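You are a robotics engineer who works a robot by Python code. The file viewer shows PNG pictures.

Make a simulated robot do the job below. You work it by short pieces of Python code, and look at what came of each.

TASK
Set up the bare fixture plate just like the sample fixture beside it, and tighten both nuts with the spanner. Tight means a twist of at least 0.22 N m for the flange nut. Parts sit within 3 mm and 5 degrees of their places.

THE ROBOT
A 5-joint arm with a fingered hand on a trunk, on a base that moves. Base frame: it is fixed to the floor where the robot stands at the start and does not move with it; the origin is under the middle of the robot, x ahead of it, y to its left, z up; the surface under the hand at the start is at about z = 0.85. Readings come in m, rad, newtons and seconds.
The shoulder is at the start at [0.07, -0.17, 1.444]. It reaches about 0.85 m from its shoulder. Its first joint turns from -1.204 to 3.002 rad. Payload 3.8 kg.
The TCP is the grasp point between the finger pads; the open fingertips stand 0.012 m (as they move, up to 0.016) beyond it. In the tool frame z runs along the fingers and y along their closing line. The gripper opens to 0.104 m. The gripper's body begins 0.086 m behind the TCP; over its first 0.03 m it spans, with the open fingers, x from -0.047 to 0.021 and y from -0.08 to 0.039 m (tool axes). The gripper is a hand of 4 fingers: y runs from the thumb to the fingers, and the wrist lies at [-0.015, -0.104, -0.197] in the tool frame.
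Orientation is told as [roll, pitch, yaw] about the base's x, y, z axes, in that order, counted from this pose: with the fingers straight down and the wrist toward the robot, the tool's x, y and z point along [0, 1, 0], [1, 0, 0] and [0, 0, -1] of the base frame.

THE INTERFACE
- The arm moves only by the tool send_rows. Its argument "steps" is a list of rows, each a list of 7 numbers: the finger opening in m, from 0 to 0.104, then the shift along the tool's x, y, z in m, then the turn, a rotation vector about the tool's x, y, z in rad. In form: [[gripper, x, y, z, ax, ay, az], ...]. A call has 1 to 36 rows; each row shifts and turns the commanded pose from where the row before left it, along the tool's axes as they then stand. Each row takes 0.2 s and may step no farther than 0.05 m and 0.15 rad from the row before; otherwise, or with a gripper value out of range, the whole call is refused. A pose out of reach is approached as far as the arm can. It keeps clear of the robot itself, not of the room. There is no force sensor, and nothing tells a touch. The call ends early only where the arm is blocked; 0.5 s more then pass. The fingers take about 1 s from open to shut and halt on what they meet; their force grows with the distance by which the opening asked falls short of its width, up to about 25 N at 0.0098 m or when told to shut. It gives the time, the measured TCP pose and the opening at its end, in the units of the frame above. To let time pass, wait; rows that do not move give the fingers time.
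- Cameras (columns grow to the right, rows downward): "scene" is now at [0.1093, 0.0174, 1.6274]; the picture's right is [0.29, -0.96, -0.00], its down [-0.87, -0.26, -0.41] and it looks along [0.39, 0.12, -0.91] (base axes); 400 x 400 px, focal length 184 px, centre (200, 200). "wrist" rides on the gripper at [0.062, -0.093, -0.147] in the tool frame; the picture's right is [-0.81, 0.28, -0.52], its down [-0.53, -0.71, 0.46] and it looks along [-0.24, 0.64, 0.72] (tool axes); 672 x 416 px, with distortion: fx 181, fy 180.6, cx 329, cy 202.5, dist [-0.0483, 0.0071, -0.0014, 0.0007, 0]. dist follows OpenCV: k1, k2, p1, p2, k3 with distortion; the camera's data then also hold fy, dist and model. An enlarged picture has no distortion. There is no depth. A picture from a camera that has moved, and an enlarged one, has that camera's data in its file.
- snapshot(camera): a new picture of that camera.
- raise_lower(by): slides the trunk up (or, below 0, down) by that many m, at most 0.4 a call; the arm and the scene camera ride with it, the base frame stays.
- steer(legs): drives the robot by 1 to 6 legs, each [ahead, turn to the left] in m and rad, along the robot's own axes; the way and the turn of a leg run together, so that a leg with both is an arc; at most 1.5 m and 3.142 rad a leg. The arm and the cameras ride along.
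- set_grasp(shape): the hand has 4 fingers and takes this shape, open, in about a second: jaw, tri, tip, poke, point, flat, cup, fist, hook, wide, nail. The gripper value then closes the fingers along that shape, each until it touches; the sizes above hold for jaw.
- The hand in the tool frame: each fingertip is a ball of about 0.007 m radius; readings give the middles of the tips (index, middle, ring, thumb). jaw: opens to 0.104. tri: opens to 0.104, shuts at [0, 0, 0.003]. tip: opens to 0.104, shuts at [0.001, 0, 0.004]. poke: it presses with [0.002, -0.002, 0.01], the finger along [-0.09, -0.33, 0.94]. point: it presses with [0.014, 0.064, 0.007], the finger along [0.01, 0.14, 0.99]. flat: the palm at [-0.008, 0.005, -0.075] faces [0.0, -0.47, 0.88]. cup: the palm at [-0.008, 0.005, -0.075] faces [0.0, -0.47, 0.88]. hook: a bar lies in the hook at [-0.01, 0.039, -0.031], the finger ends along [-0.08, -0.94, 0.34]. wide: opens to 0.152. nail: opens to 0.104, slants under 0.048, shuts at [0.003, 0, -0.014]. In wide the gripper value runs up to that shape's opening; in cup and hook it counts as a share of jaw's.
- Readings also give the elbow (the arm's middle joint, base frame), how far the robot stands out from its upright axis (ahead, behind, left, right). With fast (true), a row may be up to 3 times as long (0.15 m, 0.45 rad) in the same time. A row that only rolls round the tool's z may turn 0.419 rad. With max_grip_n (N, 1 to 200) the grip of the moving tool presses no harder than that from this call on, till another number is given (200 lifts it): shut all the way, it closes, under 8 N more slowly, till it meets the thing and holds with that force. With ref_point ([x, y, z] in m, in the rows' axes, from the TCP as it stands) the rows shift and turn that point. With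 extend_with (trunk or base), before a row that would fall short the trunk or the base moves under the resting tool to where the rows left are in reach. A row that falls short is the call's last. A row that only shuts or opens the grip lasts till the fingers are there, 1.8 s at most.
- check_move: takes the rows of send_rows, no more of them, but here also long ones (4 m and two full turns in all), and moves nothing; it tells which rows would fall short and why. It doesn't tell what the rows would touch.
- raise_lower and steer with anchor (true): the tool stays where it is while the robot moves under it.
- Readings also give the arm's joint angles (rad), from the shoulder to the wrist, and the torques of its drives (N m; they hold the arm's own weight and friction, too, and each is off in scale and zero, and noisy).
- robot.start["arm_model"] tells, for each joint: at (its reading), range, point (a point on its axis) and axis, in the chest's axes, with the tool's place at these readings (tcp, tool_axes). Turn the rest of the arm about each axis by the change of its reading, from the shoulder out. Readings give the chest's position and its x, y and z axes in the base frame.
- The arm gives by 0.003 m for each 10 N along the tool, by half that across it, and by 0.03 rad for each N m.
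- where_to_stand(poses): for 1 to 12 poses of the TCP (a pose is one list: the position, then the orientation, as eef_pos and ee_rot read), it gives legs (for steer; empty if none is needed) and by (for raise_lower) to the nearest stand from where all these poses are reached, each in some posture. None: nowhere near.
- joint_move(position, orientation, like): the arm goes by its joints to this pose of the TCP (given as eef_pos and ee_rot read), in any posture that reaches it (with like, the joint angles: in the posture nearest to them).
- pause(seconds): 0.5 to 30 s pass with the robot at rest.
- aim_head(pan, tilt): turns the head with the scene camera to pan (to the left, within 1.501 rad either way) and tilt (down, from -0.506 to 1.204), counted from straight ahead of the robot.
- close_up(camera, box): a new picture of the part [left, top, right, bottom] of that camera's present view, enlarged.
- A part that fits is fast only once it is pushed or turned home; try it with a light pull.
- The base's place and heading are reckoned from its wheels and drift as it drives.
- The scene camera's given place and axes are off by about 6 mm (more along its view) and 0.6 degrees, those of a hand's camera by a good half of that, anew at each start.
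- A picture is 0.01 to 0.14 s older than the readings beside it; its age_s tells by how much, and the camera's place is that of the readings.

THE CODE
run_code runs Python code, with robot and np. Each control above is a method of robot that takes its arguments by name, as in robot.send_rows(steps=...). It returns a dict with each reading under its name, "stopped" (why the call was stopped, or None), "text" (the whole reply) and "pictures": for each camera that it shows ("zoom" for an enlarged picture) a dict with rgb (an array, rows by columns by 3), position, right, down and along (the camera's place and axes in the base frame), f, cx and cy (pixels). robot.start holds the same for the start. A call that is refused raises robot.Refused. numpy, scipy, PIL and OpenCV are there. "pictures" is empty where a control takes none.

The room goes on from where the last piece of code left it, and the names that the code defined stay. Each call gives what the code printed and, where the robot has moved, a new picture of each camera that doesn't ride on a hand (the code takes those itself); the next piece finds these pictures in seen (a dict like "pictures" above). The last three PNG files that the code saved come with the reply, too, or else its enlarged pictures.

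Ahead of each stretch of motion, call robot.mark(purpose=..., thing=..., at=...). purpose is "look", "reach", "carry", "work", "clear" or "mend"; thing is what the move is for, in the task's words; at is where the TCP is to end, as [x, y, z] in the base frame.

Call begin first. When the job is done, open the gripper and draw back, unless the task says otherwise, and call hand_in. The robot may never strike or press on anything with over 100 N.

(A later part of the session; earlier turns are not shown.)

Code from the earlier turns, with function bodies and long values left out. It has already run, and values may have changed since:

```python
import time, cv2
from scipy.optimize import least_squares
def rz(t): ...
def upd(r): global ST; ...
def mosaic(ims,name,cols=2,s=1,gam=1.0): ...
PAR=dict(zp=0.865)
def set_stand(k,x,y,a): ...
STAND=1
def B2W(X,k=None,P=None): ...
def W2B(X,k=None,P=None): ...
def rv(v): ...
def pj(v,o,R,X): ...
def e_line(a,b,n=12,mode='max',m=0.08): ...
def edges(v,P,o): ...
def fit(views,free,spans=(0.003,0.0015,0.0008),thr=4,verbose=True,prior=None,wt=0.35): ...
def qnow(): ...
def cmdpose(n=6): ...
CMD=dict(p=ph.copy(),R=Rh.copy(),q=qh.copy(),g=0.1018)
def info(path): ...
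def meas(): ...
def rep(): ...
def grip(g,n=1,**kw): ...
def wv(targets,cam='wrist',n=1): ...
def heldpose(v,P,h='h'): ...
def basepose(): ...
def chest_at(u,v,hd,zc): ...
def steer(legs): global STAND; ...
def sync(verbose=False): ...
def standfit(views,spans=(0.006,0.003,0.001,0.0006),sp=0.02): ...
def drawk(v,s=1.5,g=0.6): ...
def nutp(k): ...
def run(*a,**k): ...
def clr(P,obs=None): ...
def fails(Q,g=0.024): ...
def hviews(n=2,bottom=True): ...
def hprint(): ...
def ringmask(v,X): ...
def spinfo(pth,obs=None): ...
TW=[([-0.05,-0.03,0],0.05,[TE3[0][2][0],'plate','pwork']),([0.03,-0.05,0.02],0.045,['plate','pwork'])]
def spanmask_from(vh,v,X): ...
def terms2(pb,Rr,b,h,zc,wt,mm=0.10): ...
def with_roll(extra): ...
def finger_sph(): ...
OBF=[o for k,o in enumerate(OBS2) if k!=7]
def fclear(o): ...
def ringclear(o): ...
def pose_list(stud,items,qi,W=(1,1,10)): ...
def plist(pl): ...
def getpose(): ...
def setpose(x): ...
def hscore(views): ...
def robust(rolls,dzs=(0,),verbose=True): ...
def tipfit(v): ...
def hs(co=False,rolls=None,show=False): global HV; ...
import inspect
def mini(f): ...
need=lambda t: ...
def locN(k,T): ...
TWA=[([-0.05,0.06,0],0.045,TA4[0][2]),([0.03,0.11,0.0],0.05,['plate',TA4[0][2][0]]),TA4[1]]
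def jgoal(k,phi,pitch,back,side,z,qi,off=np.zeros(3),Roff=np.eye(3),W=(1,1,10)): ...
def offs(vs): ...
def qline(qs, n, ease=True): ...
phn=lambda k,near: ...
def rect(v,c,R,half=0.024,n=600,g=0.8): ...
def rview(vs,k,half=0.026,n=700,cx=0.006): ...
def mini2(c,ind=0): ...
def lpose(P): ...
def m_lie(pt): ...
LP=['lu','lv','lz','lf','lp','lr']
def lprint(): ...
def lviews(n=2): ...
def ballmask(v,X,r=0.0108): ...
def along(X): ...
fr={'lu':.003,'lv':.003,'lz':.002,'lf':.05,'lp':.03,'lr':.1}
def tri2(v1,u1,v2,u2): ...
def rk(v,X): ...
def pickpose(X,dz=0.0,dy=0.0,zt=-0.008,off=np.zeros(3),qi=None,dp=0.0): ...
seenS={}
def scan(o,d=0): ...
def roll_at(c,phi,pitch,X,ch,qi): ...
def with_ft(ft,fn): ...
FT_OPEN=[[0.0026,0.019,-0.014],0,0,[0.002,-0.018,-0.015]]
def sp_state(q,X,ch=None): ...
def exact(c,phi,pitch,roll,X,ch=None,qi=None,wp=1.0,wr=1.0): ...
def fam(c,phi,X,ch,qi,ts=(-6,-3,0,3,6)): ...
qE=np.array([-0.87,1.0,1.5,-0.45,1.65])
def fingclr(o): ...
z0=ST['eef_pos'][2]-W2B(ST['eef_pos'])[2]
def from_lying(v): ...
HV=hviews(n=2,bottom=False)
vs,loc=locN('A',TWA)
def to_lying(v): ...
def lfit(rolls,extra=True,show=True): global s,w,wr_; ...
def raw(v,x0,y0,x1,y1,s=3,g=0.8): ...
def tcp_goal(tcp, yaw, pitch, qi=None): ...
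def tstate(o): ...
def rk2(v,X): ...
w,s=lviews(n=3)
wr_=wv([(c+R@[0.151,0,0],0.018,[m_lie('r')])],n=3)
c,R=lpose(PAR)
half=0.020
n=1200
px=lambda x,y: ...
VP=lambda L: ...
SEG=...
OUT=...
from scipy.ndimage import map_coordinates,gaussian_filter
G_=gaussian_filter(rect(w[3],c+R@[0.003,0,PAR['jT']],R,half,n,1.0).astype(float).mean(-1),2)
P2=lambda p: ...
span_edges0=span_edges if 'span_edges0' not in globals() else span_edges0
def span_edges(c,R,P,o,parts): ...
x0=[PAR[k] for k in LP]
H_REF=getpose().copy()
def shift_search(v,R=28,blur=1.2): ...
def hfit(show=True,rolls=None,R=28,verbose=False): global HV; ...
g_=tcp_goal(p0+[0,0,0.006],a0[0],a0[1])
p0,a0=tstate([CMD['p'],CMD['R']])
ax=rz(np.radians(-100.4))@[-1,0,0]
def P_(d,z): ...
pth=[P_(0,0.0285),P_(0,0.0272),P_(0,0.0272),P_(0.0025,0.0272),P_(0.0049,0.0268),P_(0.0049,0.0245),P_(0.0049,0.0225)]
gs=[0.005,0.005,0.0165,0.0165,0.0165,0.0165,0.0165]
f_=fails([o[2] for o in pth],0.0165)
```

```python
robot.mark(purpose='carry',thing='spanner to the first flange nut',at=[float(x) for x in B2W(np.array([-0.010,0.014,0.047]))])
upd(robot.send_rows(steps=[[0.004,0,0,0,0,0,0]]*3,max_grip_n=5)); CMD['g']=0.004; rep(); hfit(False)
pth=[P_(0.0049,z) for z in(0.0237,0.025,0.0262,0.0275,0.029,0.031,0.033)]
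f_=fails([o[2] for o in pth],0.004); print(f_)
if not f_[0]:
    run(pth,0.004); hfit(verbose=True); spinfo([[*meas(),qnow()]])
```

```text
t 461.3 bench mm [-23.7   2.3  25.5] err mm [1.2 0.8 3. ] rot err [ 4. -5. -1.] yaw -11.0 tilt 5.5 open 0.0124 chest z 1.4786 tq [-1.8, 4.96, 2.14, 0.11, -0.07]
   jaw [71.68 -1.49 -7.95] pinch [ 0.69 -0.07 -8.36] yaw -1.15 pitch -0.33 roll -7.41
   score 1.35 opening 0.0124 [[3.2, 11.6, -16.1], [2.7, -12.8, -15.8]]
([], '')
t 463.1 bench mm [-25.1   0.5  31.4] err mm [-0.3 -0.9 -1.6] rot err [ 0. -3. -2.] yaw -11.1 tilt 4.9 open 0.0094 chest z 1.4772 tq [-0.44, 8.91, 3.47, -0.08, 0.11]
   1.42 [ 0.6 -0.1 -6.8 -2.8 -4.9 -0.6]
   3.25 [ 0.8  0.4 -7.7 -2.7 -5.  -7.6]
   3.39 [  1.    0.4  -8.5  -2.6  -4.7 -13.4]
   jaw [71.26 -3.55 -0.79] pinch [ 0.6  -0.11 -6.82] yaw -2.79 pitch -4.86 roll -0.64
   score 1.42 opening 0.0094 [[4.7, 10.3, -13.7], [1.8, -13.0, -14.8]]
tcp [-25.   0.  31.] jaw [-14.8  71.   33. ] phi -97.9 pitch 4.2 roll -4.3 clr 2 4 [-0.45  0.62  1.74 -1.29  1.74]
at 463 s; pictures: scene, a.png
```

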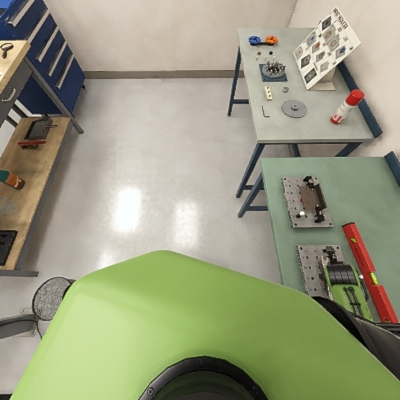

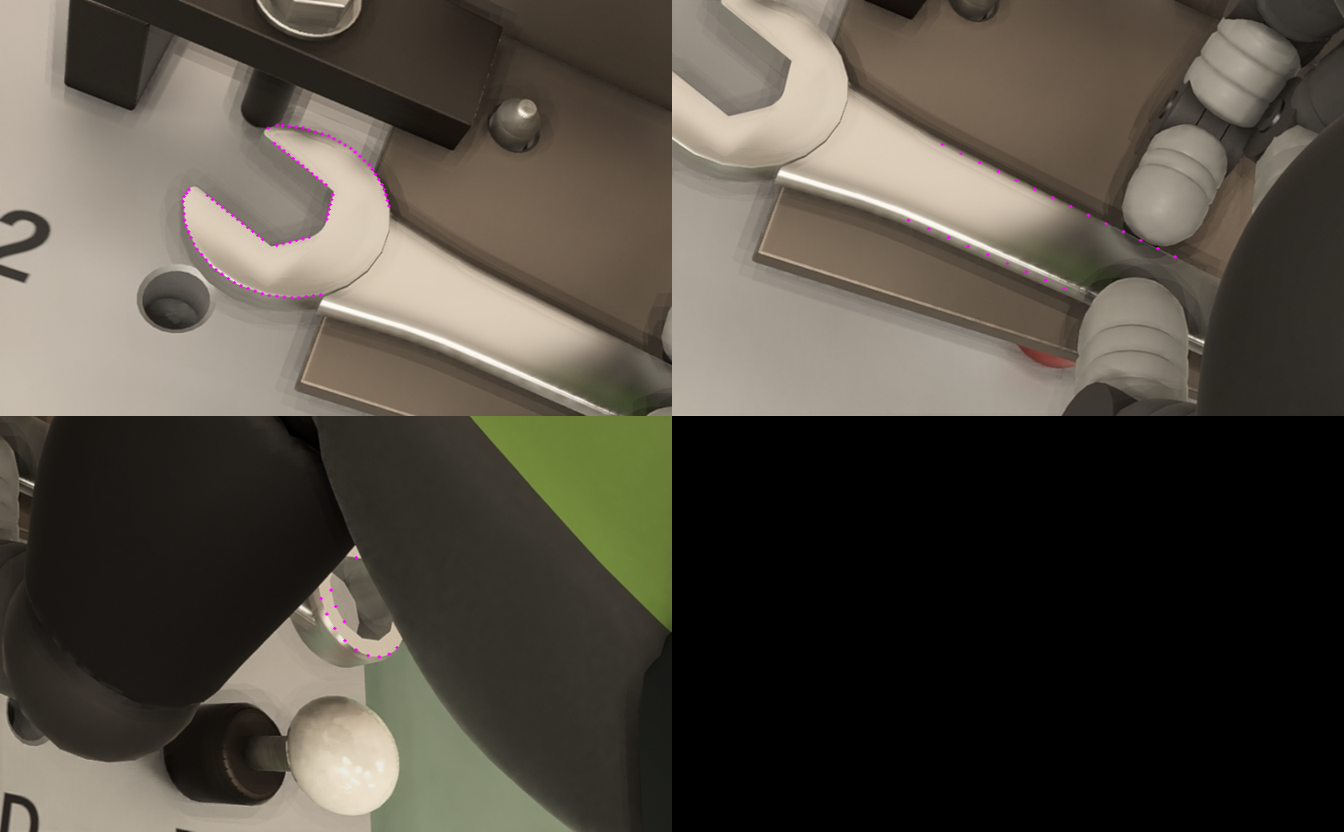

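```python
pth=[P_(0.0049,z) for z in(0.0345,0.0365,0.038)]
f_=fails([o[2] for o in pth],0.004); print(f_)
if not f_[0]:
    run(pth,0.004); hfit(verbose=True,R=36); spinfo([[*meas(),qnow()]])
```

```text
([], '')
t 464.0 bench mm [-24.3   1.4  37.5] err mm [ 0.5  0.  -0.5] rot err [ 1.  2. -1.] yaw -11.0 tilt 4.8 open 0.0086 chest z 1.4772 tq [-0.17, 8.54, 3.46, -0.01, 0.08]
   3.18 [ 0.4  0.5 -1.5 -0.6 -4.6 -8.5]
   3.38 [ 0.3 -0.7 -2.3 -0.2 -4.6 -2.1]
   3.52 [-0.2  0.2 -0.1  1.4 -6.1  5.9]
   jaw [71.17 -0.21  4.21] pinch [ 0.4   0.52 -1.45] yaw -0.59 pitch -4.57 roll -8.47
   score 3.18 opening 0.0086 [[3.6, 9.7, -13.6], [3.5, -13.1, -13.5]]
tcp [-24.   1.  37.] jaw [-11.3  71.4  34. ] phi -100.1 pitch 3.9 roll 3.7 clr 3 10 [-0.45  0.63  1.75 -1.31  1.74]
at 464 s; pictures: scene, a.png
```

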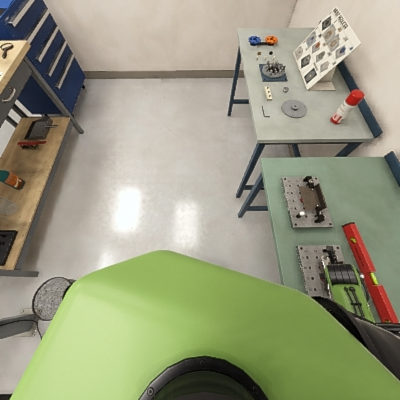

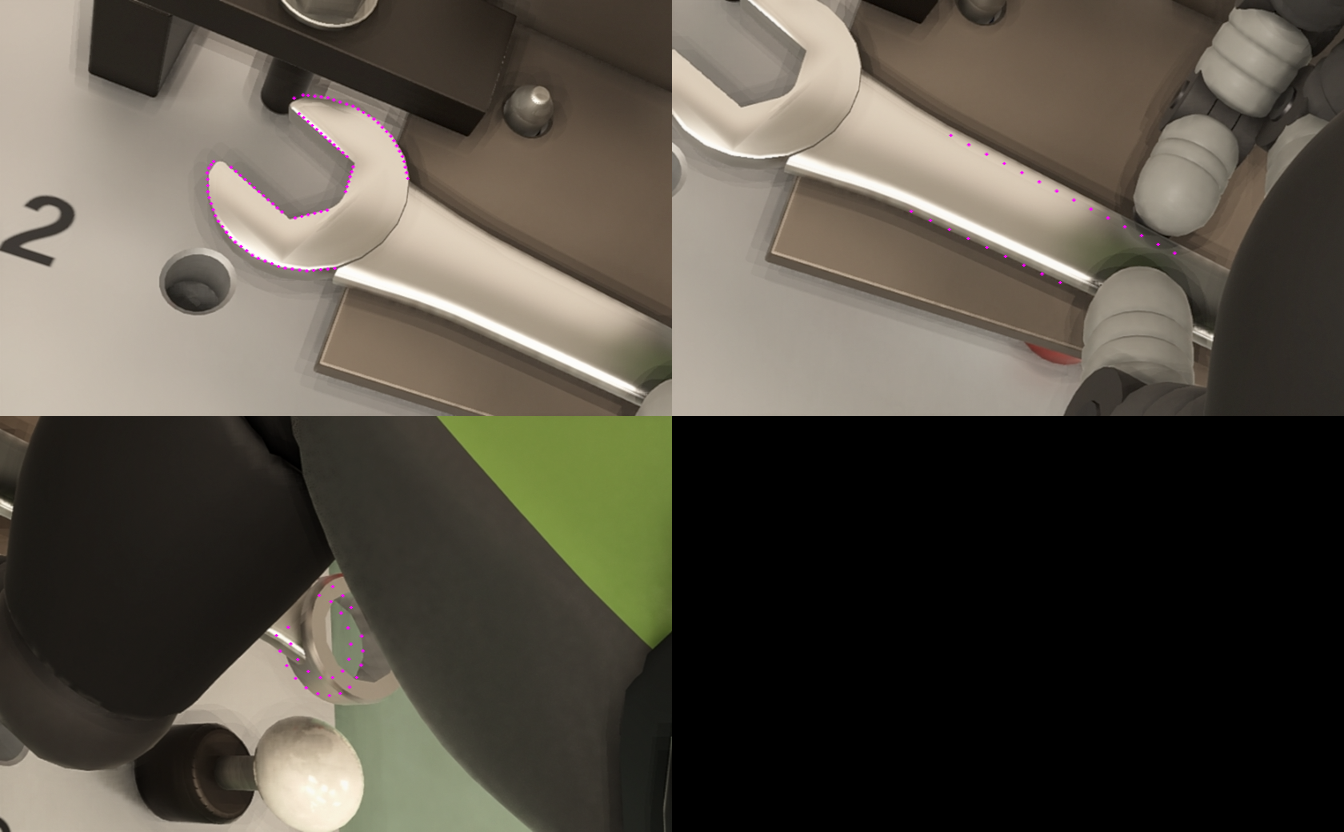

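```python
setpose([0.0006,-0.0001,-0.0066,-2.0,-9.5,-3]); hfit(verbose=True); spinfo([[*meas(),qnow()]])
print(tipfit(HV[1]))
```

```text
1.43 [ 0.8 -0.4 -5.9  0.7 -9.2 -9.4]
   1.48 [ 0.8 -0.4 -6.   0.7 -9.2 -9.5]
   3.67 [ 1.1 -0.5 -4.6  1.4 -9.9  0.5]
   jaw [70.91  0.49  5.42] pinch [ 0.84 -0.39 -5.95] yaw 0.72 pitch -9.17 roll -9.28
   score 1.43 opening 0.0086 [[3.6, 9.7, -13.6], [3.5, -13.1, -13.5]]
tcp [-24.   1.  37.] jaw [-10.7  71.1  32.7] phi -101.0 pitch 8.6 roll 4.5 clr 2 10 [-0.45  0.63  1.75 -1.31  1.74]
[-0.49 -0.04 -0.93  0.92]
at 464 s; pictures: a.png
```

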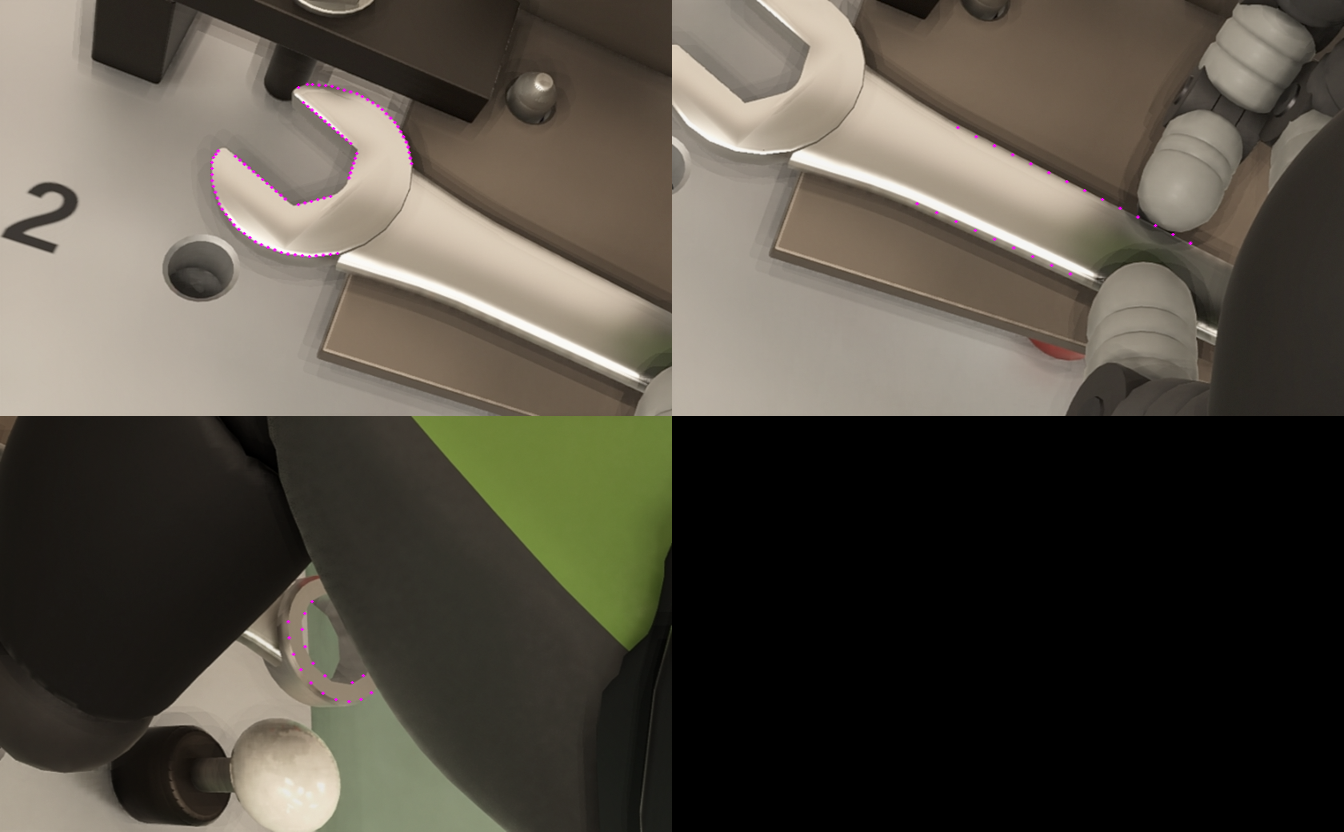

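```python
def locate(k='A'):
    global vs,loc
    vs,loc=locN(k,TWA if k=='A' else TW); return vs
vs=locate(); cv,Rv=heldpose(vs[0],PAR); tb,_=vs[0].toolb(); offv=tb-W2B(CMD['p']); print('jaw',cv*1e3,'ring',(cv+Rv@[0.151,0,0])*1e3,'off',offv*1e3)
pin=cv+Rv@[0.068,0,0]; print(pin*1e3)
p0,a0=tstate([CMD['p'],CMD['R']])
ringT=np.array([-0.06,-0.08]); phiT=-108.3; dirT=np.array([np.cos(np.radians(phiT)),np.sin(np.radians(phiT))])
pinT=np.r_[ringT-dirT*0.083*np.cos(np.radians(8)),0.045]
d=pinT-pin; print(d*1e3)
phi0=np.degrees(np.arctan2(Rv[1,0],Rv[0,0]))
m_=tcp_goal(p0+d*[0.35,0.35,0.9],a0[0]+(phiT-phi0)*0.35,a0[1]); g_=tcp_goal(p0+d,a0[0]+phiT-phi0,a0[1])
pth=qline([CMD['q'],m_[2],g_[2]],6); spinfo(pth)
f_=fails([o[2] for o in pth],0.004); print(f_)
if not f_[0]:
    robot.mark(purpose='mend',thing='spanner: rest its ring on the ball post to pinch it deeper',at=[float(x) for x in pth[-1][0]])
    run(pth,0.004); hfit(verbose=True); spinfo([[*meas(),qnow()]])
    vs=locate(); cv,Rv=heldpose(vs[0],PAR); print('jaw',cv*1e3,'ring',(cv+Rv@[0.151,0,0])*1e3)
    s_=wv([([-0.05,-0.04,0.04],0.05,[])],'scene',n=2); mosaic([raw(s_[0],0,0,400,400,2)],'b.png',1)
```

```text
views [(93, 0.39), (14, 2.14), (44, 0.84), (70, 0.47)]
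kAa=384.93(15.26)
jaw [-10.5431  71.2474  32.2163] ring [-39.3386 -75.2359  54.898 ] off [ 0.4516  0.2355 -0.7639]
[-23.5106   5.2814  42.4306]
[-10.6817  -7.246    2.5694]
tcp [-26.   1.  39.] jaw [-11.5  70.1  33.8] phi -101.7 pitch 8.7 roll 4.5 clr 2 11 [-0.45  0.63  1.77 -1.33  1.75]
tcp [-28.  -1.  40.] jaw [-11.8  68.6  34.8] phi -102.9 pitch 8.7 roll 4.5 clr 3 12 [-0.45  0.62  1.77 -1.34  1.77]
tcp [-30.  -2.  40.] jaw [-12.   66.6  35.5] phi -104.3 pitch 8.7 roll 4.5 clr 3 13 [-0.45  0.62  1.78 -1.36  1.79]
tcp [-32.  -4.  41.] jaw [-12.5  64.6  35.8] phi -105.8 pitch 8.7 roll 4.4 clr 3 13 [-0.45  0.61  1.78 -1.38  1.81]
tcp [-34.  -5.  41.] jaw [-13.   62.9  35.7] phi -107.1 pitch 8.7 roll 4.3 clr 3 13 [-0.45  0.61  1.79 -1.4   1.83]
tcp [-35.  -6.  40.] jaw [-13.3  61.6  35.4] phi -108.1 pitch 8.7 roll 4.3 clr 3 13 [-0.45  0.61  1.79 -1.41  1.84]
([], '')
t 465.5 bench mm [-35.8  -5.6  41.9] err mm [-0.3  0.2  1.6] rot err [4. 1. 3.] yaw -18.0 tilt 5.1 open 0.0085 chest z 1.4772 tq [0.36, 7.66, 3.33, -0.23, 0.04]
   1.36 [  0.9  -0.5  -6.    1.4 -10.6 -10.9]
   1.37 [  0.9  -0.5  -6.    1.4 -10.6 -10.8]
   3.02 [  0.6  -0.9  -1.3   2.4  -7.8 -13.2]
   jaw [70.68  1.19  7.04] pinch [ 0.9  -0.51 -5.99] yaw 1.39 pitch -10.51 roll -10.68
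   score 1.36 opening 0.0085 [[3.6, 9.7, -13.6], [3.5, -13.1, -13.5]]
tcp [-36.  -6.  42.] jaw [-13.4  61.5  35.6] phi -108.4 pitch 9.9 roll 5.6 clr 3 14 [-0.46  0.61  1.79 -1.4   1.84]
views [(101, 0.45), (12, 2.61), (43, 1.72), (68, 0.49)]
kAa=386.92(15.22)
jaw [-13.4048  61.9743  33.7387] ring [-60.4703 -79.093   59.9276]
at 466 s; pictures: scene, a.png, b.png
```

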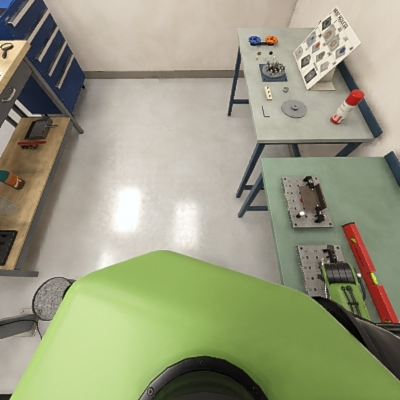

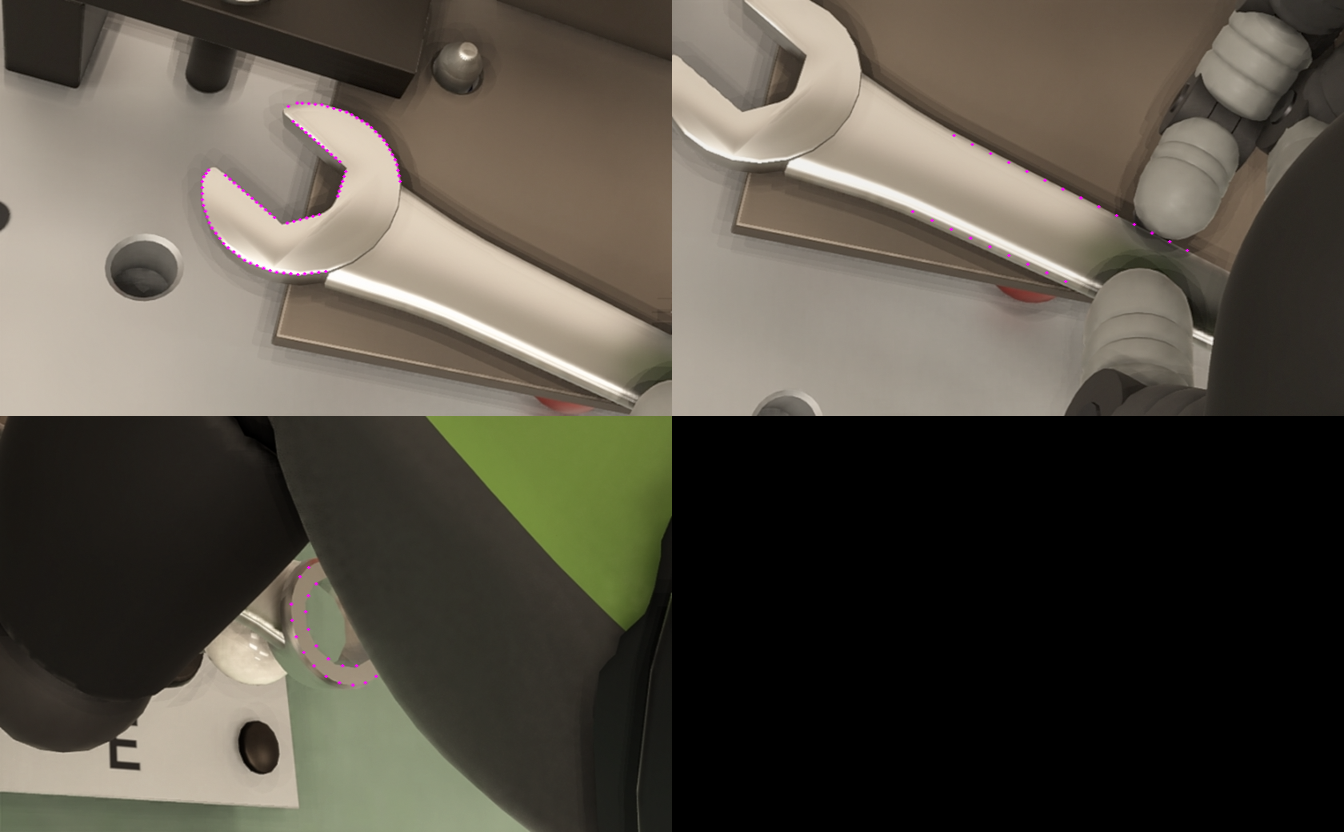

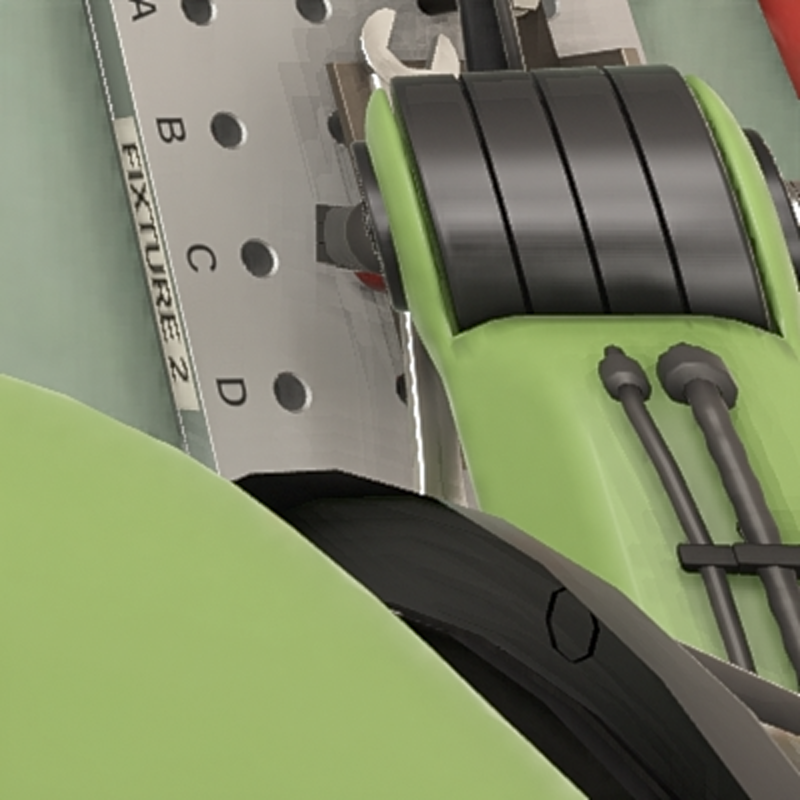

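```python
p0,a0=tstate([CMD['p'],CMD['R']])
ps=[tcp_goal(p0+[0.0002,0.0003,-z],a0[0],a0[1]) for z in(0.0018,0.0036,0.0048)]
f_=fails([o[2] for o in ps],0.004); print(f_)
if not f_[0]:
    run(ps,0.004); x=getpose(); x[4]+=3.2; setpose(x); hfit(False)
    vs=locate(); cv,Rv=heldpose(vs[0],PAR); print('jaw',cv*1e3,'ring',(cv+Rv@[0.151,0,0])*1e3)
    mosaic([drawk(HV[0],1.0,0.8),drawk(HV[2],1.0,1.1)],'a.png',2)
```

```text
([], '')
t 466.6 bench mm [-34.9  -5.   36.3] err mm [0.4 0.7 0.5] rot err [2. 0. 4.] yaw -17.9 tilt 5.4 open 0.0085 chest z 1.4772 tq [0.25, 8.35, 3.13, -0.15, 0.06]
   jaw [71.43  0.45  3.29] pinch [ 0.78 -0.4  -3.7 ] yaw 0.69 pitch -5.65 roll -8.58
   score 2.55 opening 0.0085 [[3.6, 9.7, -13.6], [3.5, -13.1, -13.5]]
views [(99, 0.44), (12, 1.92), (44, 1.16), (71, 0.48)]
kAa=380.93(15.17)
jaw [-13.3498  63.2065  32.6794] ring [-60.4034 -79.6412  46.1508]
at 467 s; pictures: scene, a.png
```

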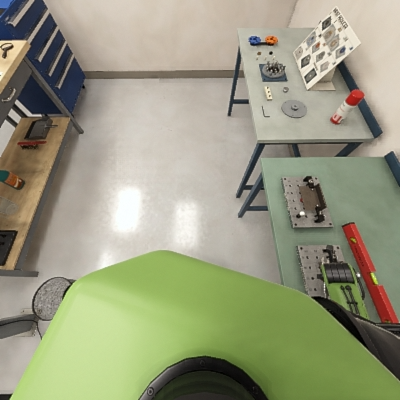

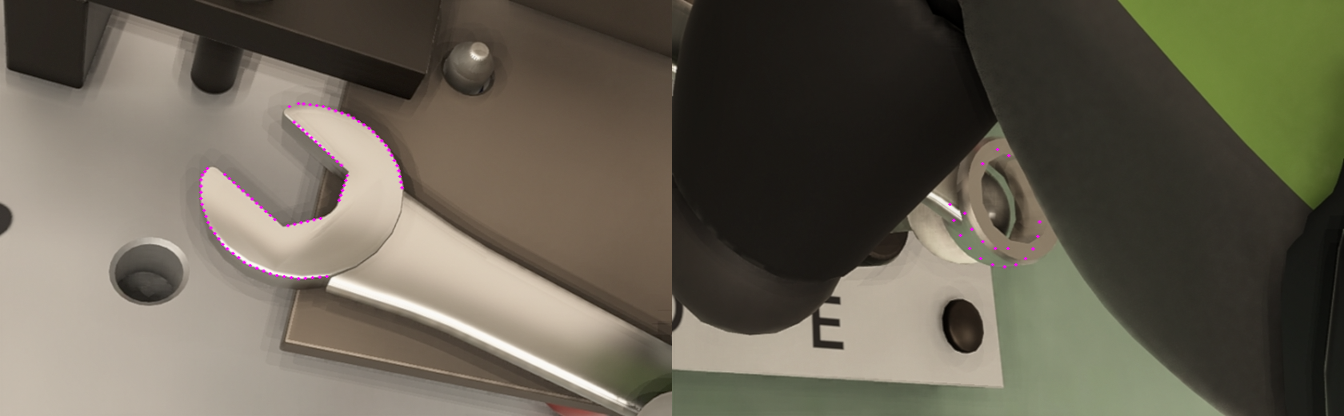

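```python
setpose([0.0008,-0.0005,-0.0062,0.8,-7.5,-9]); hfit(False,R=8,verbose=True)
cv,Rv=heldpose(vs[0],PAR); print('jaw',cv*1e3,'ring',(cv+Rv@[0.151,0,0])*1e3)
if abs((cv+Rv@[0.151,0,0])[2]-0.052)<0.0025:
    grip(0.018); hfit(R=12,verbose=True)
    vs=locate(); to_lying(vs[0]); lprint(); print('tcp',vs[0].toolb()[0]*1e3)
```

```text
1.51 [ 0.9 -0.4 -6.4  0.5 -7.5 -7.9]
   1.52 [ 0.9 -0.4 -6.4  0.5 -7.5 -7.9]
   1.52 [ 0.9 -0.4 -6.4  0.5 -7.5 -8. ]
   jaw [71.33  0.14  2.81] pinch [ 0.94 -0.45 -6.42] yaw 0.48 pitch -7.45 roll -7.80
   score 1.51 opening 0.0085 [[3.6, 9.7, -13.6], [3.5, -13.1, -13.5]]
jaw [-13.6288  63.189   33.1859] ring [-59.6036 -79.4897  51.3539]
t 467.9 bench mm [-34.6  -5.2  36.1] err mm [0.6 0.4 0.4] rot err [0. 0. 4.] yaw -17.9 tilt 5.4 open 0.0183 chest z 1.4772 tq [-0.25, 7.83, 3.46, -0.11, 0.06]
tips [[3.1, 17.1, -13.3], [-9.3, -3.5, -49.4], [-24.8, -7.4, -55.6], [2.2, -17.5, -15.4]]
   1.46 [ 1.  -0.6 -6.2  1.1 -7.2 -7.9]
   1.46 [ 1.  -0.6 -6.1  1.1 -7.2 -7.9]
   1.48 [ 1.  -0.6 -6.2  1.1 -7.2 -7.9]
   jaw [71.48  0.67  2.72] pinch [ 1.05 -0.63 -6.16] yaw 1.05 pitch -7.16 roll -7.86
   score 1.46 opening 0.0183 [[3.1, 17.1, -13.3], [2.2, -17.5, -15.4]]
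views [(101, 0.41), (12, 2.01), (43, 1.43), (70, 0.48)]
kAa=382.14(14.76)
jaw [-12.76  62.98  33.05] mid [-35.1  -3.9  41.3] ring [-60.2 -79.3  50.7] phi -108.45 pitch 6.70 roll 2.61
tcp [-35.3213  -4.8718  35.1299]
at 468 s; pictures: scene, a.png
```

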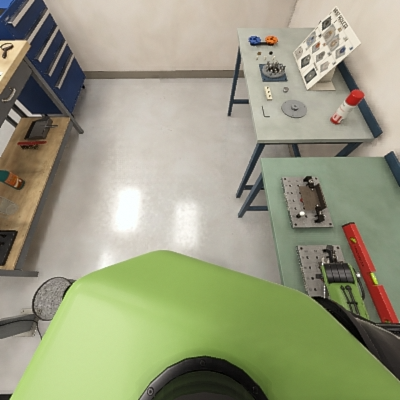

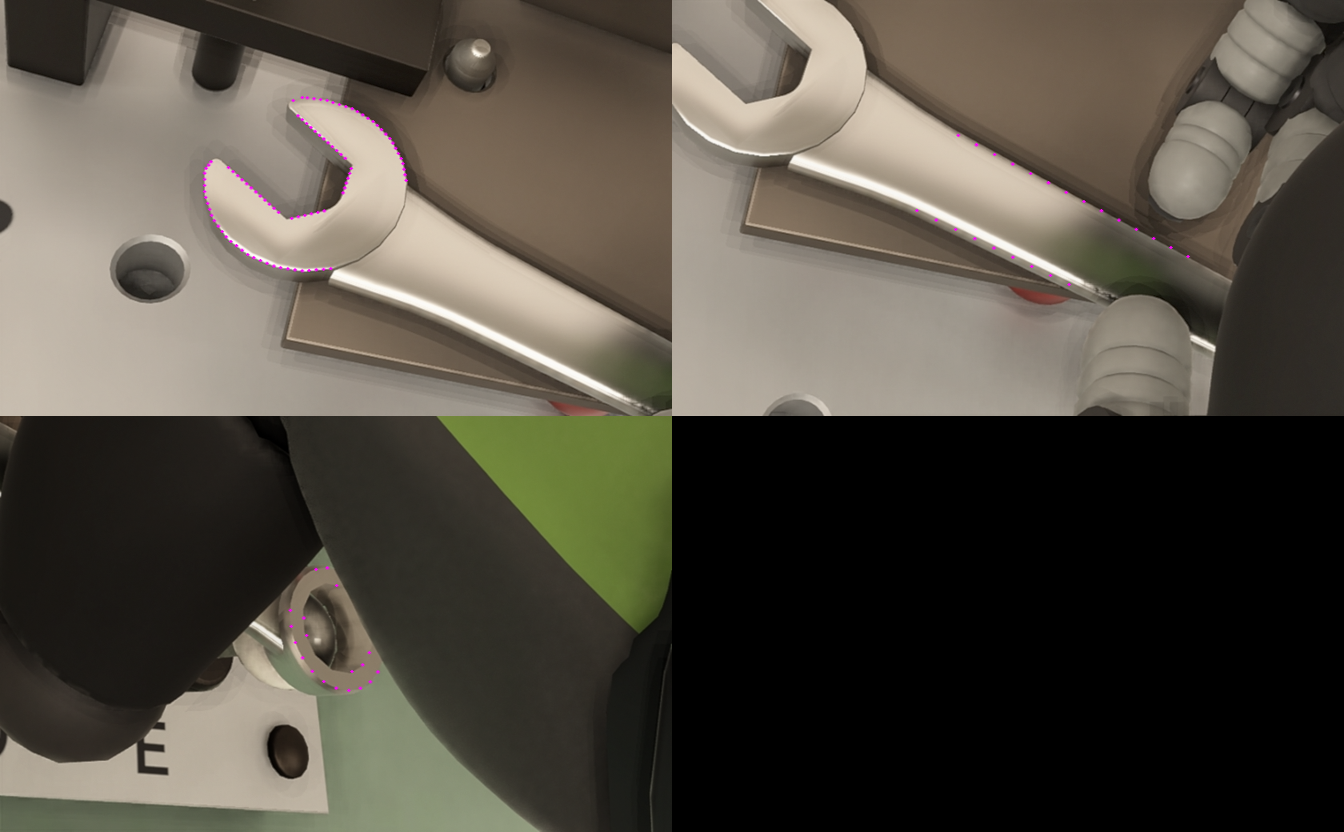

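```python
cl,Rl=lpose(PAR); b0,h0=basepose(); print(b0,h0)
XP=0.066
setpose([0.0033+XP-0.071,0.0,-0.0145,-1.0,0.0,0])
nA=nutp('A')*[1,1,0]+[0,0,0.046]; nE=nutp('E')*[1,1,0]+[0,0,0.046]
FT_H2=[[0.004,0.0125,-0.0142],[0,0,0],[0,0,0],[0.0025,-0.013,-0.015]]
def fcl(o,ft):
    def g():
        C,r=finger_sph(); P=W2B(o[0]+C@o[1].T); return np.array([(clr(P,[OBF[2]])-r).min(),(clr(P,[OBF[3]])-r).min()])*1e3
    return with_ft(ft,g).round(1)
for h,zc in[(h0,1.478),(h0,1.44),(h0,1.40),(h0,1.36),(78,1.478),(78,1.44),(82,1.478),(86,1.478)]:
    ch=chest_at(b0[0],b0[1],h,zc)
    o1,a1=exact(cl+Rl@[XP,0,0],-108.45,6.7,0,XP,ch,None,1,0.001)
    o2,a2=exact(nA,-113.3,4,0,0,ch,None,1,0.001)
    o3,a3=exact(nA,-135,2,0,0,ch,None,1,0.001)
    o4,a4=exact(nE,-72.3,0,0,0,ch,qE,1,0.001)
    print(round(h,1),zc,'pick %.1f engA %.1f endA %.1f engE %.1f'%(a1[2],a2[2],a3[2],a4[2]),o1[2].round(2),o3[2].round(2),o4[2].round(2),fcl(o1,FT_OPEN),fcl(o2,FT_H2))
```

```text
[-0.5241 -0.1216  0.6097] 72.59058113270802
72.6 1.478 pick -5.8 engA -3.9 endA -4.2 engE -6.4 [-0.34  0.55  1.68 -1.51  1.71] [-0.15  0.49  1.56 -1.72  2.06] [-0.95  1.    1.55 -0.5   1.84] [14.4 -1.6] [1.3 9.2]
72.6 1.44 pick -3.2 engA -1.2 endA -1.9 engE -11.4 [-0.37  0.6   1.82 -1.63  1.74] [-0.16  0.52  1.69 -1.86  2.06] [-1.2   1.3   1.66 -0.47  2.2 ] [15.5 -0.9] [2.8 9.6]
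72.6 1.4 pick -0.3 engA 1.8 endA 0.5 engE 4.1 [-0.39  0.65  1.96 -1.75  1.77] [-0.16  0.56  1.81 -2.    2.05] [-1.43  1.62  2.01 -1.23  2.39] [17.  -0.2] [4.3 9.4]
72.6 1.36 pick 2.9 engA 4.9 endA 2.9 engE -66.0 [-0.41  0.71  2.08 -1.88  1.79] [-0.15  0.6   1.92 -2.13  2.04] [-1.73  1.92  1.    1.    2.86] [19.   0.7] [5.6 9. ]
78 1.478 pick -2.2 engA 0.2 endA 1.2 engE -9.9 [-0.44  0.6   1.7  -1.5   1.86] [-0.22  0.53  1.56 -1.75  2.16] [-1.07  1.04  1.51 -0.42  2.  ] [16.  -0.6] [3.6 9.6]
78 1.44 pick 0.8 engA 3.3 endA 3.9 engE -20.6 [-0.48  0.66  1.84 -1.63  1.89] [-0.24  0.57  1.69 -1.89  2.16] [-1.39  1.41  1.56 -0.25  2.45] [17.7  0.1] [4.9 9.2]
82 1.478 pick 0.4 engA 3.2 endA 5.3 engE -12.5 [-0.51  0.63  1.7  -1.5   1.96] [-0.27  0.56  1.55 -1.78  2.23] [-1.15  1.04  1.47 -0.35  2.1 ] [17.5  0. ] [4.9 9.2]
86 1.478 pick 3.0 engA 6.2 endA 9.6 engE -15.0 [-0.58  0.66  1.7  -1.5   2.06] [-0.31  0.58  1.53 -1.8   2.3 ] [-1.2   1.03  1.43 -0.28  2.17] [19.1  0.7] [6.2 8.9]
at 468 s; pictures: none, as the robot has not moved
```

```python
for t in sorted(seenS):
    st=seenS[t]
    if 396<t<419:
        ft=np.array(st['fingertips'])*1e3; r,p,y=st['ee_rot']
        R=rz(y)@rv([0,p,0])@rv([r,0,0])@np.array([[0,1,0],[1,0,0],[0,0,-1.]]).T
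        zt=(st['eef_pos'][2]-z0)*1e3
        print(t,st.get('shape'),'op',st['opening'],'tcp z %.1f'%zt,'x,y axis z %.1f %.1f'%(np.degrees(R[2,0]),np.degrees(R[2,1])),ft[[0,1,3]].round(1).tolist(),'world z',[round(zt+(R@ft[i])[2],1) for i in(0,1,3)])
import os; print(os.getcwd(), [f for f in os.listdir('.') if not f.endswith('.png')][:30])
```

```text
396.7 nail op 0.0282 tcp z 28.4 x,y axis z 11.9 -4.1 [[1.8, 21.0, -14.9], [-8.8, -4.1, -48.5], [2.2, -21.9, -15.4]] world z [np.float64(41.8), np.float64(74.2), np.float64(45.4)]
397.6 tri op 0.0944 tcp z 28.3 x,y axis z 11.9 -4.1 [[7.0, 53.7, 4.2], [-9.0, 54.5, 3.9], [1.1, -58.6, 2.8]] world z [np.float64(21.8), np.float64(18.7), np.float64(30.0)]
402.3 tri op 0.0341 tcp z -0.2 x,y axis z 6.9 0.0 [[7.9, 21.8, 4.2], [-8.8, 25.3, 2.9], [-0.2, -22.2, 2.4]] world z [np.float64(-3.4), np.float64(-4.2), np.float64(-2.6)]
403.8 tri op 0.0076 tcp z -0.1 x,y axis z 6.9 0.0 [[9.1, 8.5, 5.5], [-8.5, 10.0, 3.6], [-0.1, -14.8, 3.4]] world z [np.float64(-4.5), np.float64(-4.7), np.float64(-3.5)]
404.7 tri op 0.0025 tcp z 10.1 x,y axis z 7.2 -0.3 [[7.3, 2.6, 3.1], [-7.8, 4.6, 1.6], [0.4, -3.5, -0.2]] world z [np.float64(7.9), np.float64(7.5), np.float64(10.3)]
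406.8 tri op 0.001 tcp z -2.6 x,y axis z 7.3 -2.9 [[7.3, 2.6, 3.1], [-9.5, 4.0, 1.4], [-0.3, -4.3, 0.8]] world z [np.float64(-4.9), np.float64(-5.4), np.float64(-3.2)]
411.3 tri op 0.0674 tcp z -1.2 x,y axis z 7.3 -2.7 [[8.4, 40.8, 4.5], [-8.8, 42.8, 3.5], [-0.8, -40.7, 2.9]] world z [np.float64(-6.6), np.float64(-7.9), np.float64(-2.2)]
412.7 tri op 0.09 tcp z 23.3 x,y axis z 8.2 -2.6 [[8.1, 52.8, 4.5], [-9.0, 51.0, 3.5], [-0.4, -52.9, 3.0]] world z [np.float64(17.6), np.float64(16.2), np.float64(22.6)]
413.6 nail op 0.0959 tcp z 23.4 x,y axis z 8.2 -2.6 [[-0.4, 58.1, 1.8], [-9.1, -3.5, -45.6], [-0.5, -60.3, 2.3]] world z [np.float64(18.9), np.float64(67.3), np.float64(23.7)]
418.2 nail op 0.0345 tcp z 10.3 x,y axis z 7.7 -1.2 [[2.1, 21.1, -14.3], [-9.3, -3.6, -46.6], [2.2, -23.0, -15.4]] world z [np.float64(24.3), np.float64(55.3), np.float64(26.3)]
/workdir/runs/start0 ['now.json', '.link', '.new', '.mark', '.shown', 'printed.txt', 'pics']
at 468 s; pictures: none, as the robot has not moved
```

```python
p0,a0=tstate([CMD['p'],CMD['R']])
g_=tcp_goal(p0+[0.0005,0.0015,0.018],a0[0]-1.0,a0[1]+5); pth=qline([CMD['q'],g_[2]],3)
for o in pth: print(fingclr(o).round(1))
f_=fails([o[2] for o in pth],0.018); print(f_)
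def steer_a(legs):
    global STAND
    r=upd(robot.steer(legs=legs,anchor=True))
    print(r['stopped'],r['text'][:300])
    k=STAND+1; set_stand(k,PAR[f'sx{STAND}'],PAR[f'sy{STAND}'],PAR[f'sa{STAND}']); STAND=k
    sync(True); print('base',basepose()); rep(); return r
mini(cmdpose)
if not f_[0]:
    robot.mark(purpose='mend',thing='spanner: square the hand to its handle',at=[float(x) for x in g_[0]])
    run(pth,0.018)
```

```text
[20.4 12.4 39.8  4.7]
[24.6 19.7 45.8  9.5]
[27.8 25.3 49.8 14.1]
([], '')
== cmdpose 
 
 
 np .random .default_rng 1 call1 ->rng 0.05 ->g 
 np .array ST 'fingertips' [] call1 ->ft np .array ST 'eef_pos' [] call1 Rof + NULL ST 'ee_rot' [] call1 swap ->P0_ ->R0_ 
 build_list0 ->data 
 range + NULL n call1 get_iter for_iter ->k 
 np .zeros 3 call1 ->d 1.0 k 3 bool(<) pop_jump_if_ 1 jump_forward -1 * d, k 3 % store_subscr d, rng .uniform -0.01 0.01 3 call3 += ->d 
 np .array build_list0 (0, 0, 0) list_extend np .pi 0 0 build_list3 0 np .pi 0 build_list3 0 0 np .pi build_list3 build_list0 (0, 0, 0) list_extend 0 0 np .pi build_list3 build_list6 k 6 % [] call1 0.99 * ->w 
 data .append d rv + NULL w call1 tips_at + NULL g build_list1 d .tolist call0 list_extend w .tolist call0 list_extend build_list1 call1 build_tuple3 call1 pop_top jump_backwar 
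 end_for pop_top 
 P0_ R0_ data ft build_tuple4 <code object f at 0x55ecd2b276a0, file " make_functio set_function ->f 
 least_squares + NULL f np .zeros 18 call1 0.001 ('x_scale',) call3 ->s P0_ s .x None 3 binary_slice + rv + NULL s .x 3 6 binary_slice call1 R0_ @ np .abs s .fun call1 .max call0 build_tuple3 return_value
  -- inner f 
    
    
    rv + NULL x 3 6 binary_slice call1 R0_ @ ->R ft x 6 None binary_slice .reshape 4 3 call2 + ->F 
    np .concatenate data get_iter d Rw T swap build_list0 swap get_iter for_iter unpack_seque ->d, Rw ->T P0_ x None 3 binary_slice + d, F Rw .T @ + R .T @ + T - .ravel call0 list_append jump_backwar end_for pop_top swap ->T ->Rw ->d x 6 None binary_slice 0.5 * build_list1 + call1 return_value 
    swap pop_top 
    swap ->T ->Rw ->d reraise
t 469.0 bench mm [-35.1  -5.2  54.8] err mm [-0.4 -1.1  1.1] rot err [-1. -1.  1.] yaw -19.2 tilt 5.9 open 0.0183 chest z 1.4772 tq [0.68, 8.47, 3.64, -0.25, 0.03]
at 469 s; pictures: scene
```

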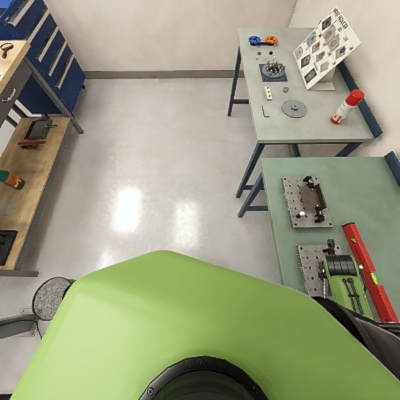

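```python
steer([[0.0,float(np.radians(12.3))]])
s_=wv([([0,0.34,0.015],0.13,['sholes'])],'scene');standfit(s_); print(basepose())
cl,Rl=lpose(PAR); cX=cl+Rl@[XP,0,0]
setpose([0.0033+XP-0.071,0.0,-0.0145,-1.0,0.0,0])
hov,a=exact(cX+[0,0,0.016],-108.45,6.7,0,XP,None,None,1,0.001); print(a)
mid,_=exact(cX+[-0.008,0.022,0.025],-106,6.0,0,XP,None,None,1,0.001)
pth=qline([CMD['q'],mid[2],hov[2]],8); info(pth)
for o in pth: print((W2B(o[0])*1e3).round(1),fingclr(o).round(1))
f_=fails([o[2] for o in pth],0.018); print(f_)
if not f_[0] and min(fingclr(o).min() for o in pth)>2.5:
    robot.mark(purpose='reach',thing='spanner, resting on the workpiece and the ball post',at=[float(x) for x in hov[0]])
    run(pth,0.018)
    vs=locate(); from_lying(vs[0]); hprint(); hfit(verbose=True); to_lying(vs[0]); lprint(); print('tcp',vs[0].toolb()[0]*1e3,'cmd',W2B(CMD['p'])*1e3)
```

```text
cmd vs model [ 0.1 -0.4  0. ] q diff [-0.    -0.     0.005 -0.004 -0.   ] fit 0.58
base (array([-0.5244, -0.121 ,  0.6097]), np.float64(85.1487404542679))
t 470.6 bench mm [-73.5  99.4  54.5] err mm [-1.1  0.7  0.5] rot err [ 1. -0.  0.] yaw -6.5 tilt 5.8 open 0.0183 chest z 1.4772 tq [1.03, 7.5, 3.29, -0.19, 0.07]
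stand change [-1.  -0.3  0.6] med [0.81] {'s330': [0.0, 0.0, 0.0, 0.1, -0.2, 0.1]}
(array([-0.5235, -0.1208,  0.6097]), np.float64(85.114720212003))
[-108.45      6.7       3.8355]
rows 8 margin 0.43 maxtilt 7.7 end [-0.0341 -0.0042  0.0428] yaw -19.2 tilt 7.7 q [-0.59  0.68  1.77 -1.56  2.06]
[-66.1  86.7  53.8] [59.7 37.3 41.  28. ]
[-59.4  71.4  53.7] [50.7 29.1 36.4 25.7]
[-52.6  55.3  53.7] [45.3 26.1 37.2 21.5]
[-47.   40.2  53.4] [41.3 26.2 35.  19.5]
[-43.4  27.   52.7] [38.7 25.7 34.9 16.8]
[-41.9  16.1  51.3] [37.3 24.4 38.4 14.2]
[-37.8   4.5  46.8] [32.1 20.  41.8  8.3]
[-34.1  -4.2  42.8] [27.4 16.1 45.8  5.2]
([], '')
t 472.5 bench mm [-33.9  -4.3  43. ] err mm [ 0.3 -0.1  0.2] rot err [-3.  1. -0.] yaw -19.2 tilt 7.8 open 0.0183 chest z 1.4772 tq [-2.03, 8.38, 2.73, -0.43, 0.08]
views [(98, 0.5), (13, 1.47), (35, 0.46), (66, 0.68)]
kAa=375.28(14.85)
   jaw [71.03 -1.72  0.66] pinch [ 0.04 -0.33  0.8 ] yaw -1.13 pitch 0.11 roll 1.37
   1.36 [ 0.2 -0.5  0.6 -1.1 -0.   1.5]
   1.50 [ 0.2 -0.5  0.7 -1.1 -0.1  1.4]
   3.10 [ 0.1 -1.2  0.8 -1.3  0.3  7.6]
   jaw [71.16 -1.97  0.61] pinch [ 0.17 -0.54  0.58] yaw -1.15 pitch -0.02 roll 1.46
   score 1.36 opening 0.0183 [[3.1, 17.1, -13.3], [2.2, -17.5, -15.4]]
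jaw [-12.94  63.18  33.07] mid [-35.2  -3.7  41.5] ring [-60.4 -79.   51. ] phi -108.44 pitch 6.83 roll 2.52
tcp [-34.8027  -3.9528  42.1437] cmd [-34.121   -4.1168  42.5535]
at 473 s; pictures: scene, a.png
```

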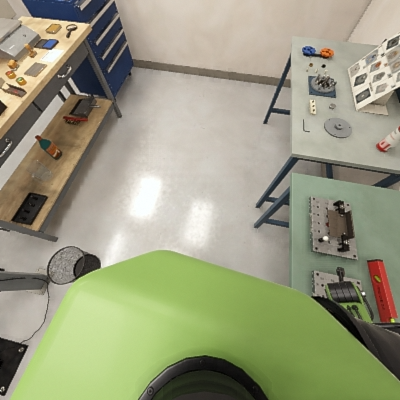

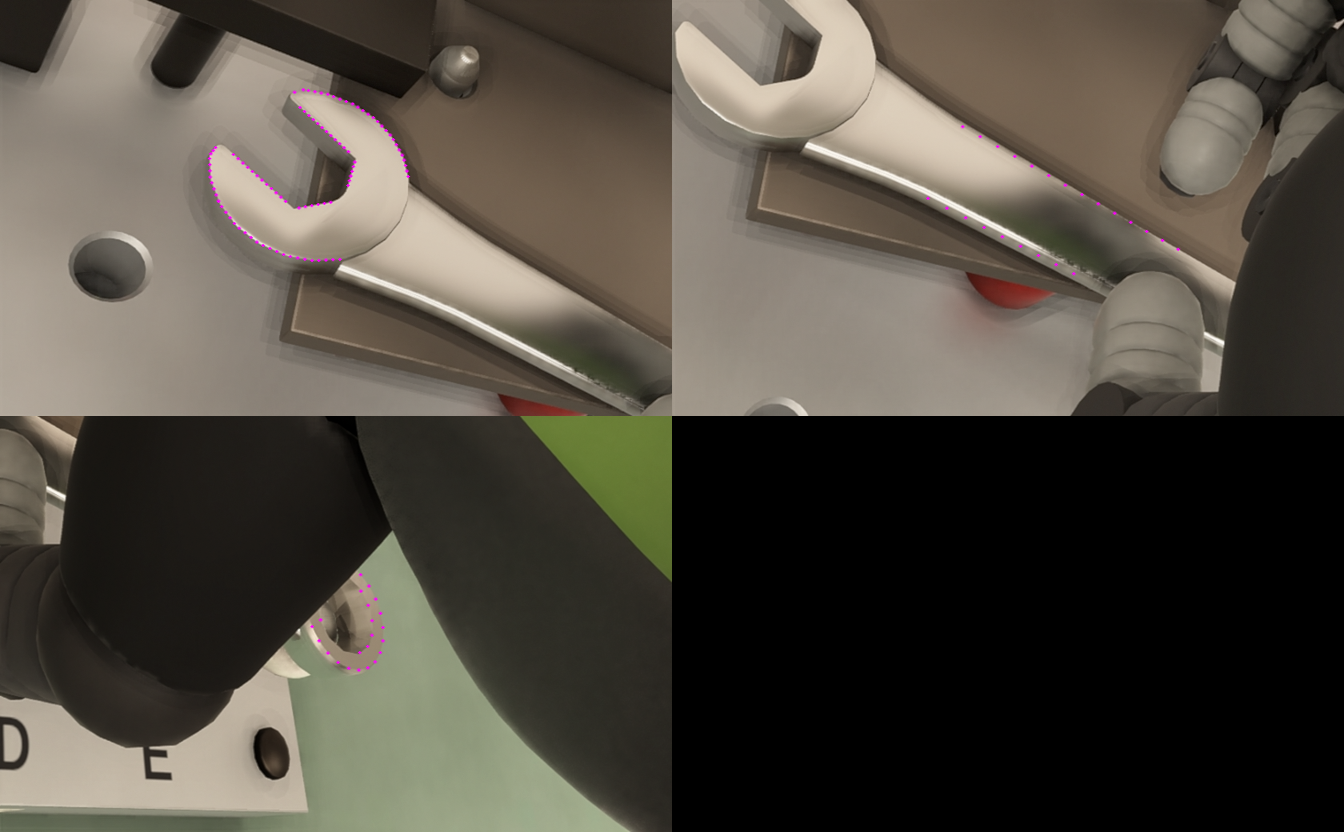

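```python
offv=vs[0].toolb()[0]-W2B(CMD['p']); cl,Rl=lpose(PAR); cX=cl+Rl@[XP,0,0]
H_GOAL=np.array([0.0033+XP-0.071,0.0,-0.0146,-1.0,0.0,0]); setpose(H_GOAL)
pk,a=exact(cX-offv,np.degrees(PAR['lf']),np.degrees(PAR['lp']),0,XP,None,None,1,0.001); print(a,fingclr([pk[0]+B2W(offv)-B2W(np.zeros(3)),pk[1]]).round(1))
pth=qline([CMD['q'],pk[2]],4); f_=fails([o[2] for o in pth],0.018); print(f_)
if not f_[0]:
    robot.mark(purpose='reach',thing='spanner, resting on the workpiece and the ball post',at=[float(x) for x in pk[0]])
    run(pth,0.018)
    vs=locate(); from_lying(vs[0]); hprint(); hfit(verbose=True,R=12); print(tipfit(HV[1]))
```

```text
[-108.4394    6.8299    2.5255] [20.3 -0.2 40.8  1.4]
([], '')
t 473.6 bench mm [-32.6  -4.4  27.8] err mm [ 1.3 -0.2  0.5] rot err [-4. -1.  0.] yaw -19.3 tilt 7.5 open 0.0183 chest z 1.4772 tq [-1.64, 7.75, 2.59, -0.32, 0.09]
views [(98, 0.44), (12, 1.17), (28, 0.35), (62, 0.54)]
kAa=373.91(13.96)
   jaw [ 69.26  -1.56 -14.06] pinch [ -1.73  -0.33 -13.89] yaw -0.99 pitch 0.14 roll 0.25
   1.56 [ -1.7  -0.3 -13.9  -1.    0.1   0.3]
   2.98 [ -1.8  -0.9 -13.7  -1.2   0.4   6. ]
   3.20 [ -1.7   0.1 -13.5  -0.8   0.   -2.7]
   jaw [ 69.28  -1.59 -14.08] pinch [ -1.71  -0.3  -13.91] yaw -1.04 pitch 0.14 roll 0.34
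   score 1.56 opening 0.0183 [[3.1, 17.1, -13.3], [2.2, -17.5, -15.4]]
[-0.15 -0.17 -0.38  0.07]
at 474 s; pictures: scene, a.png
```

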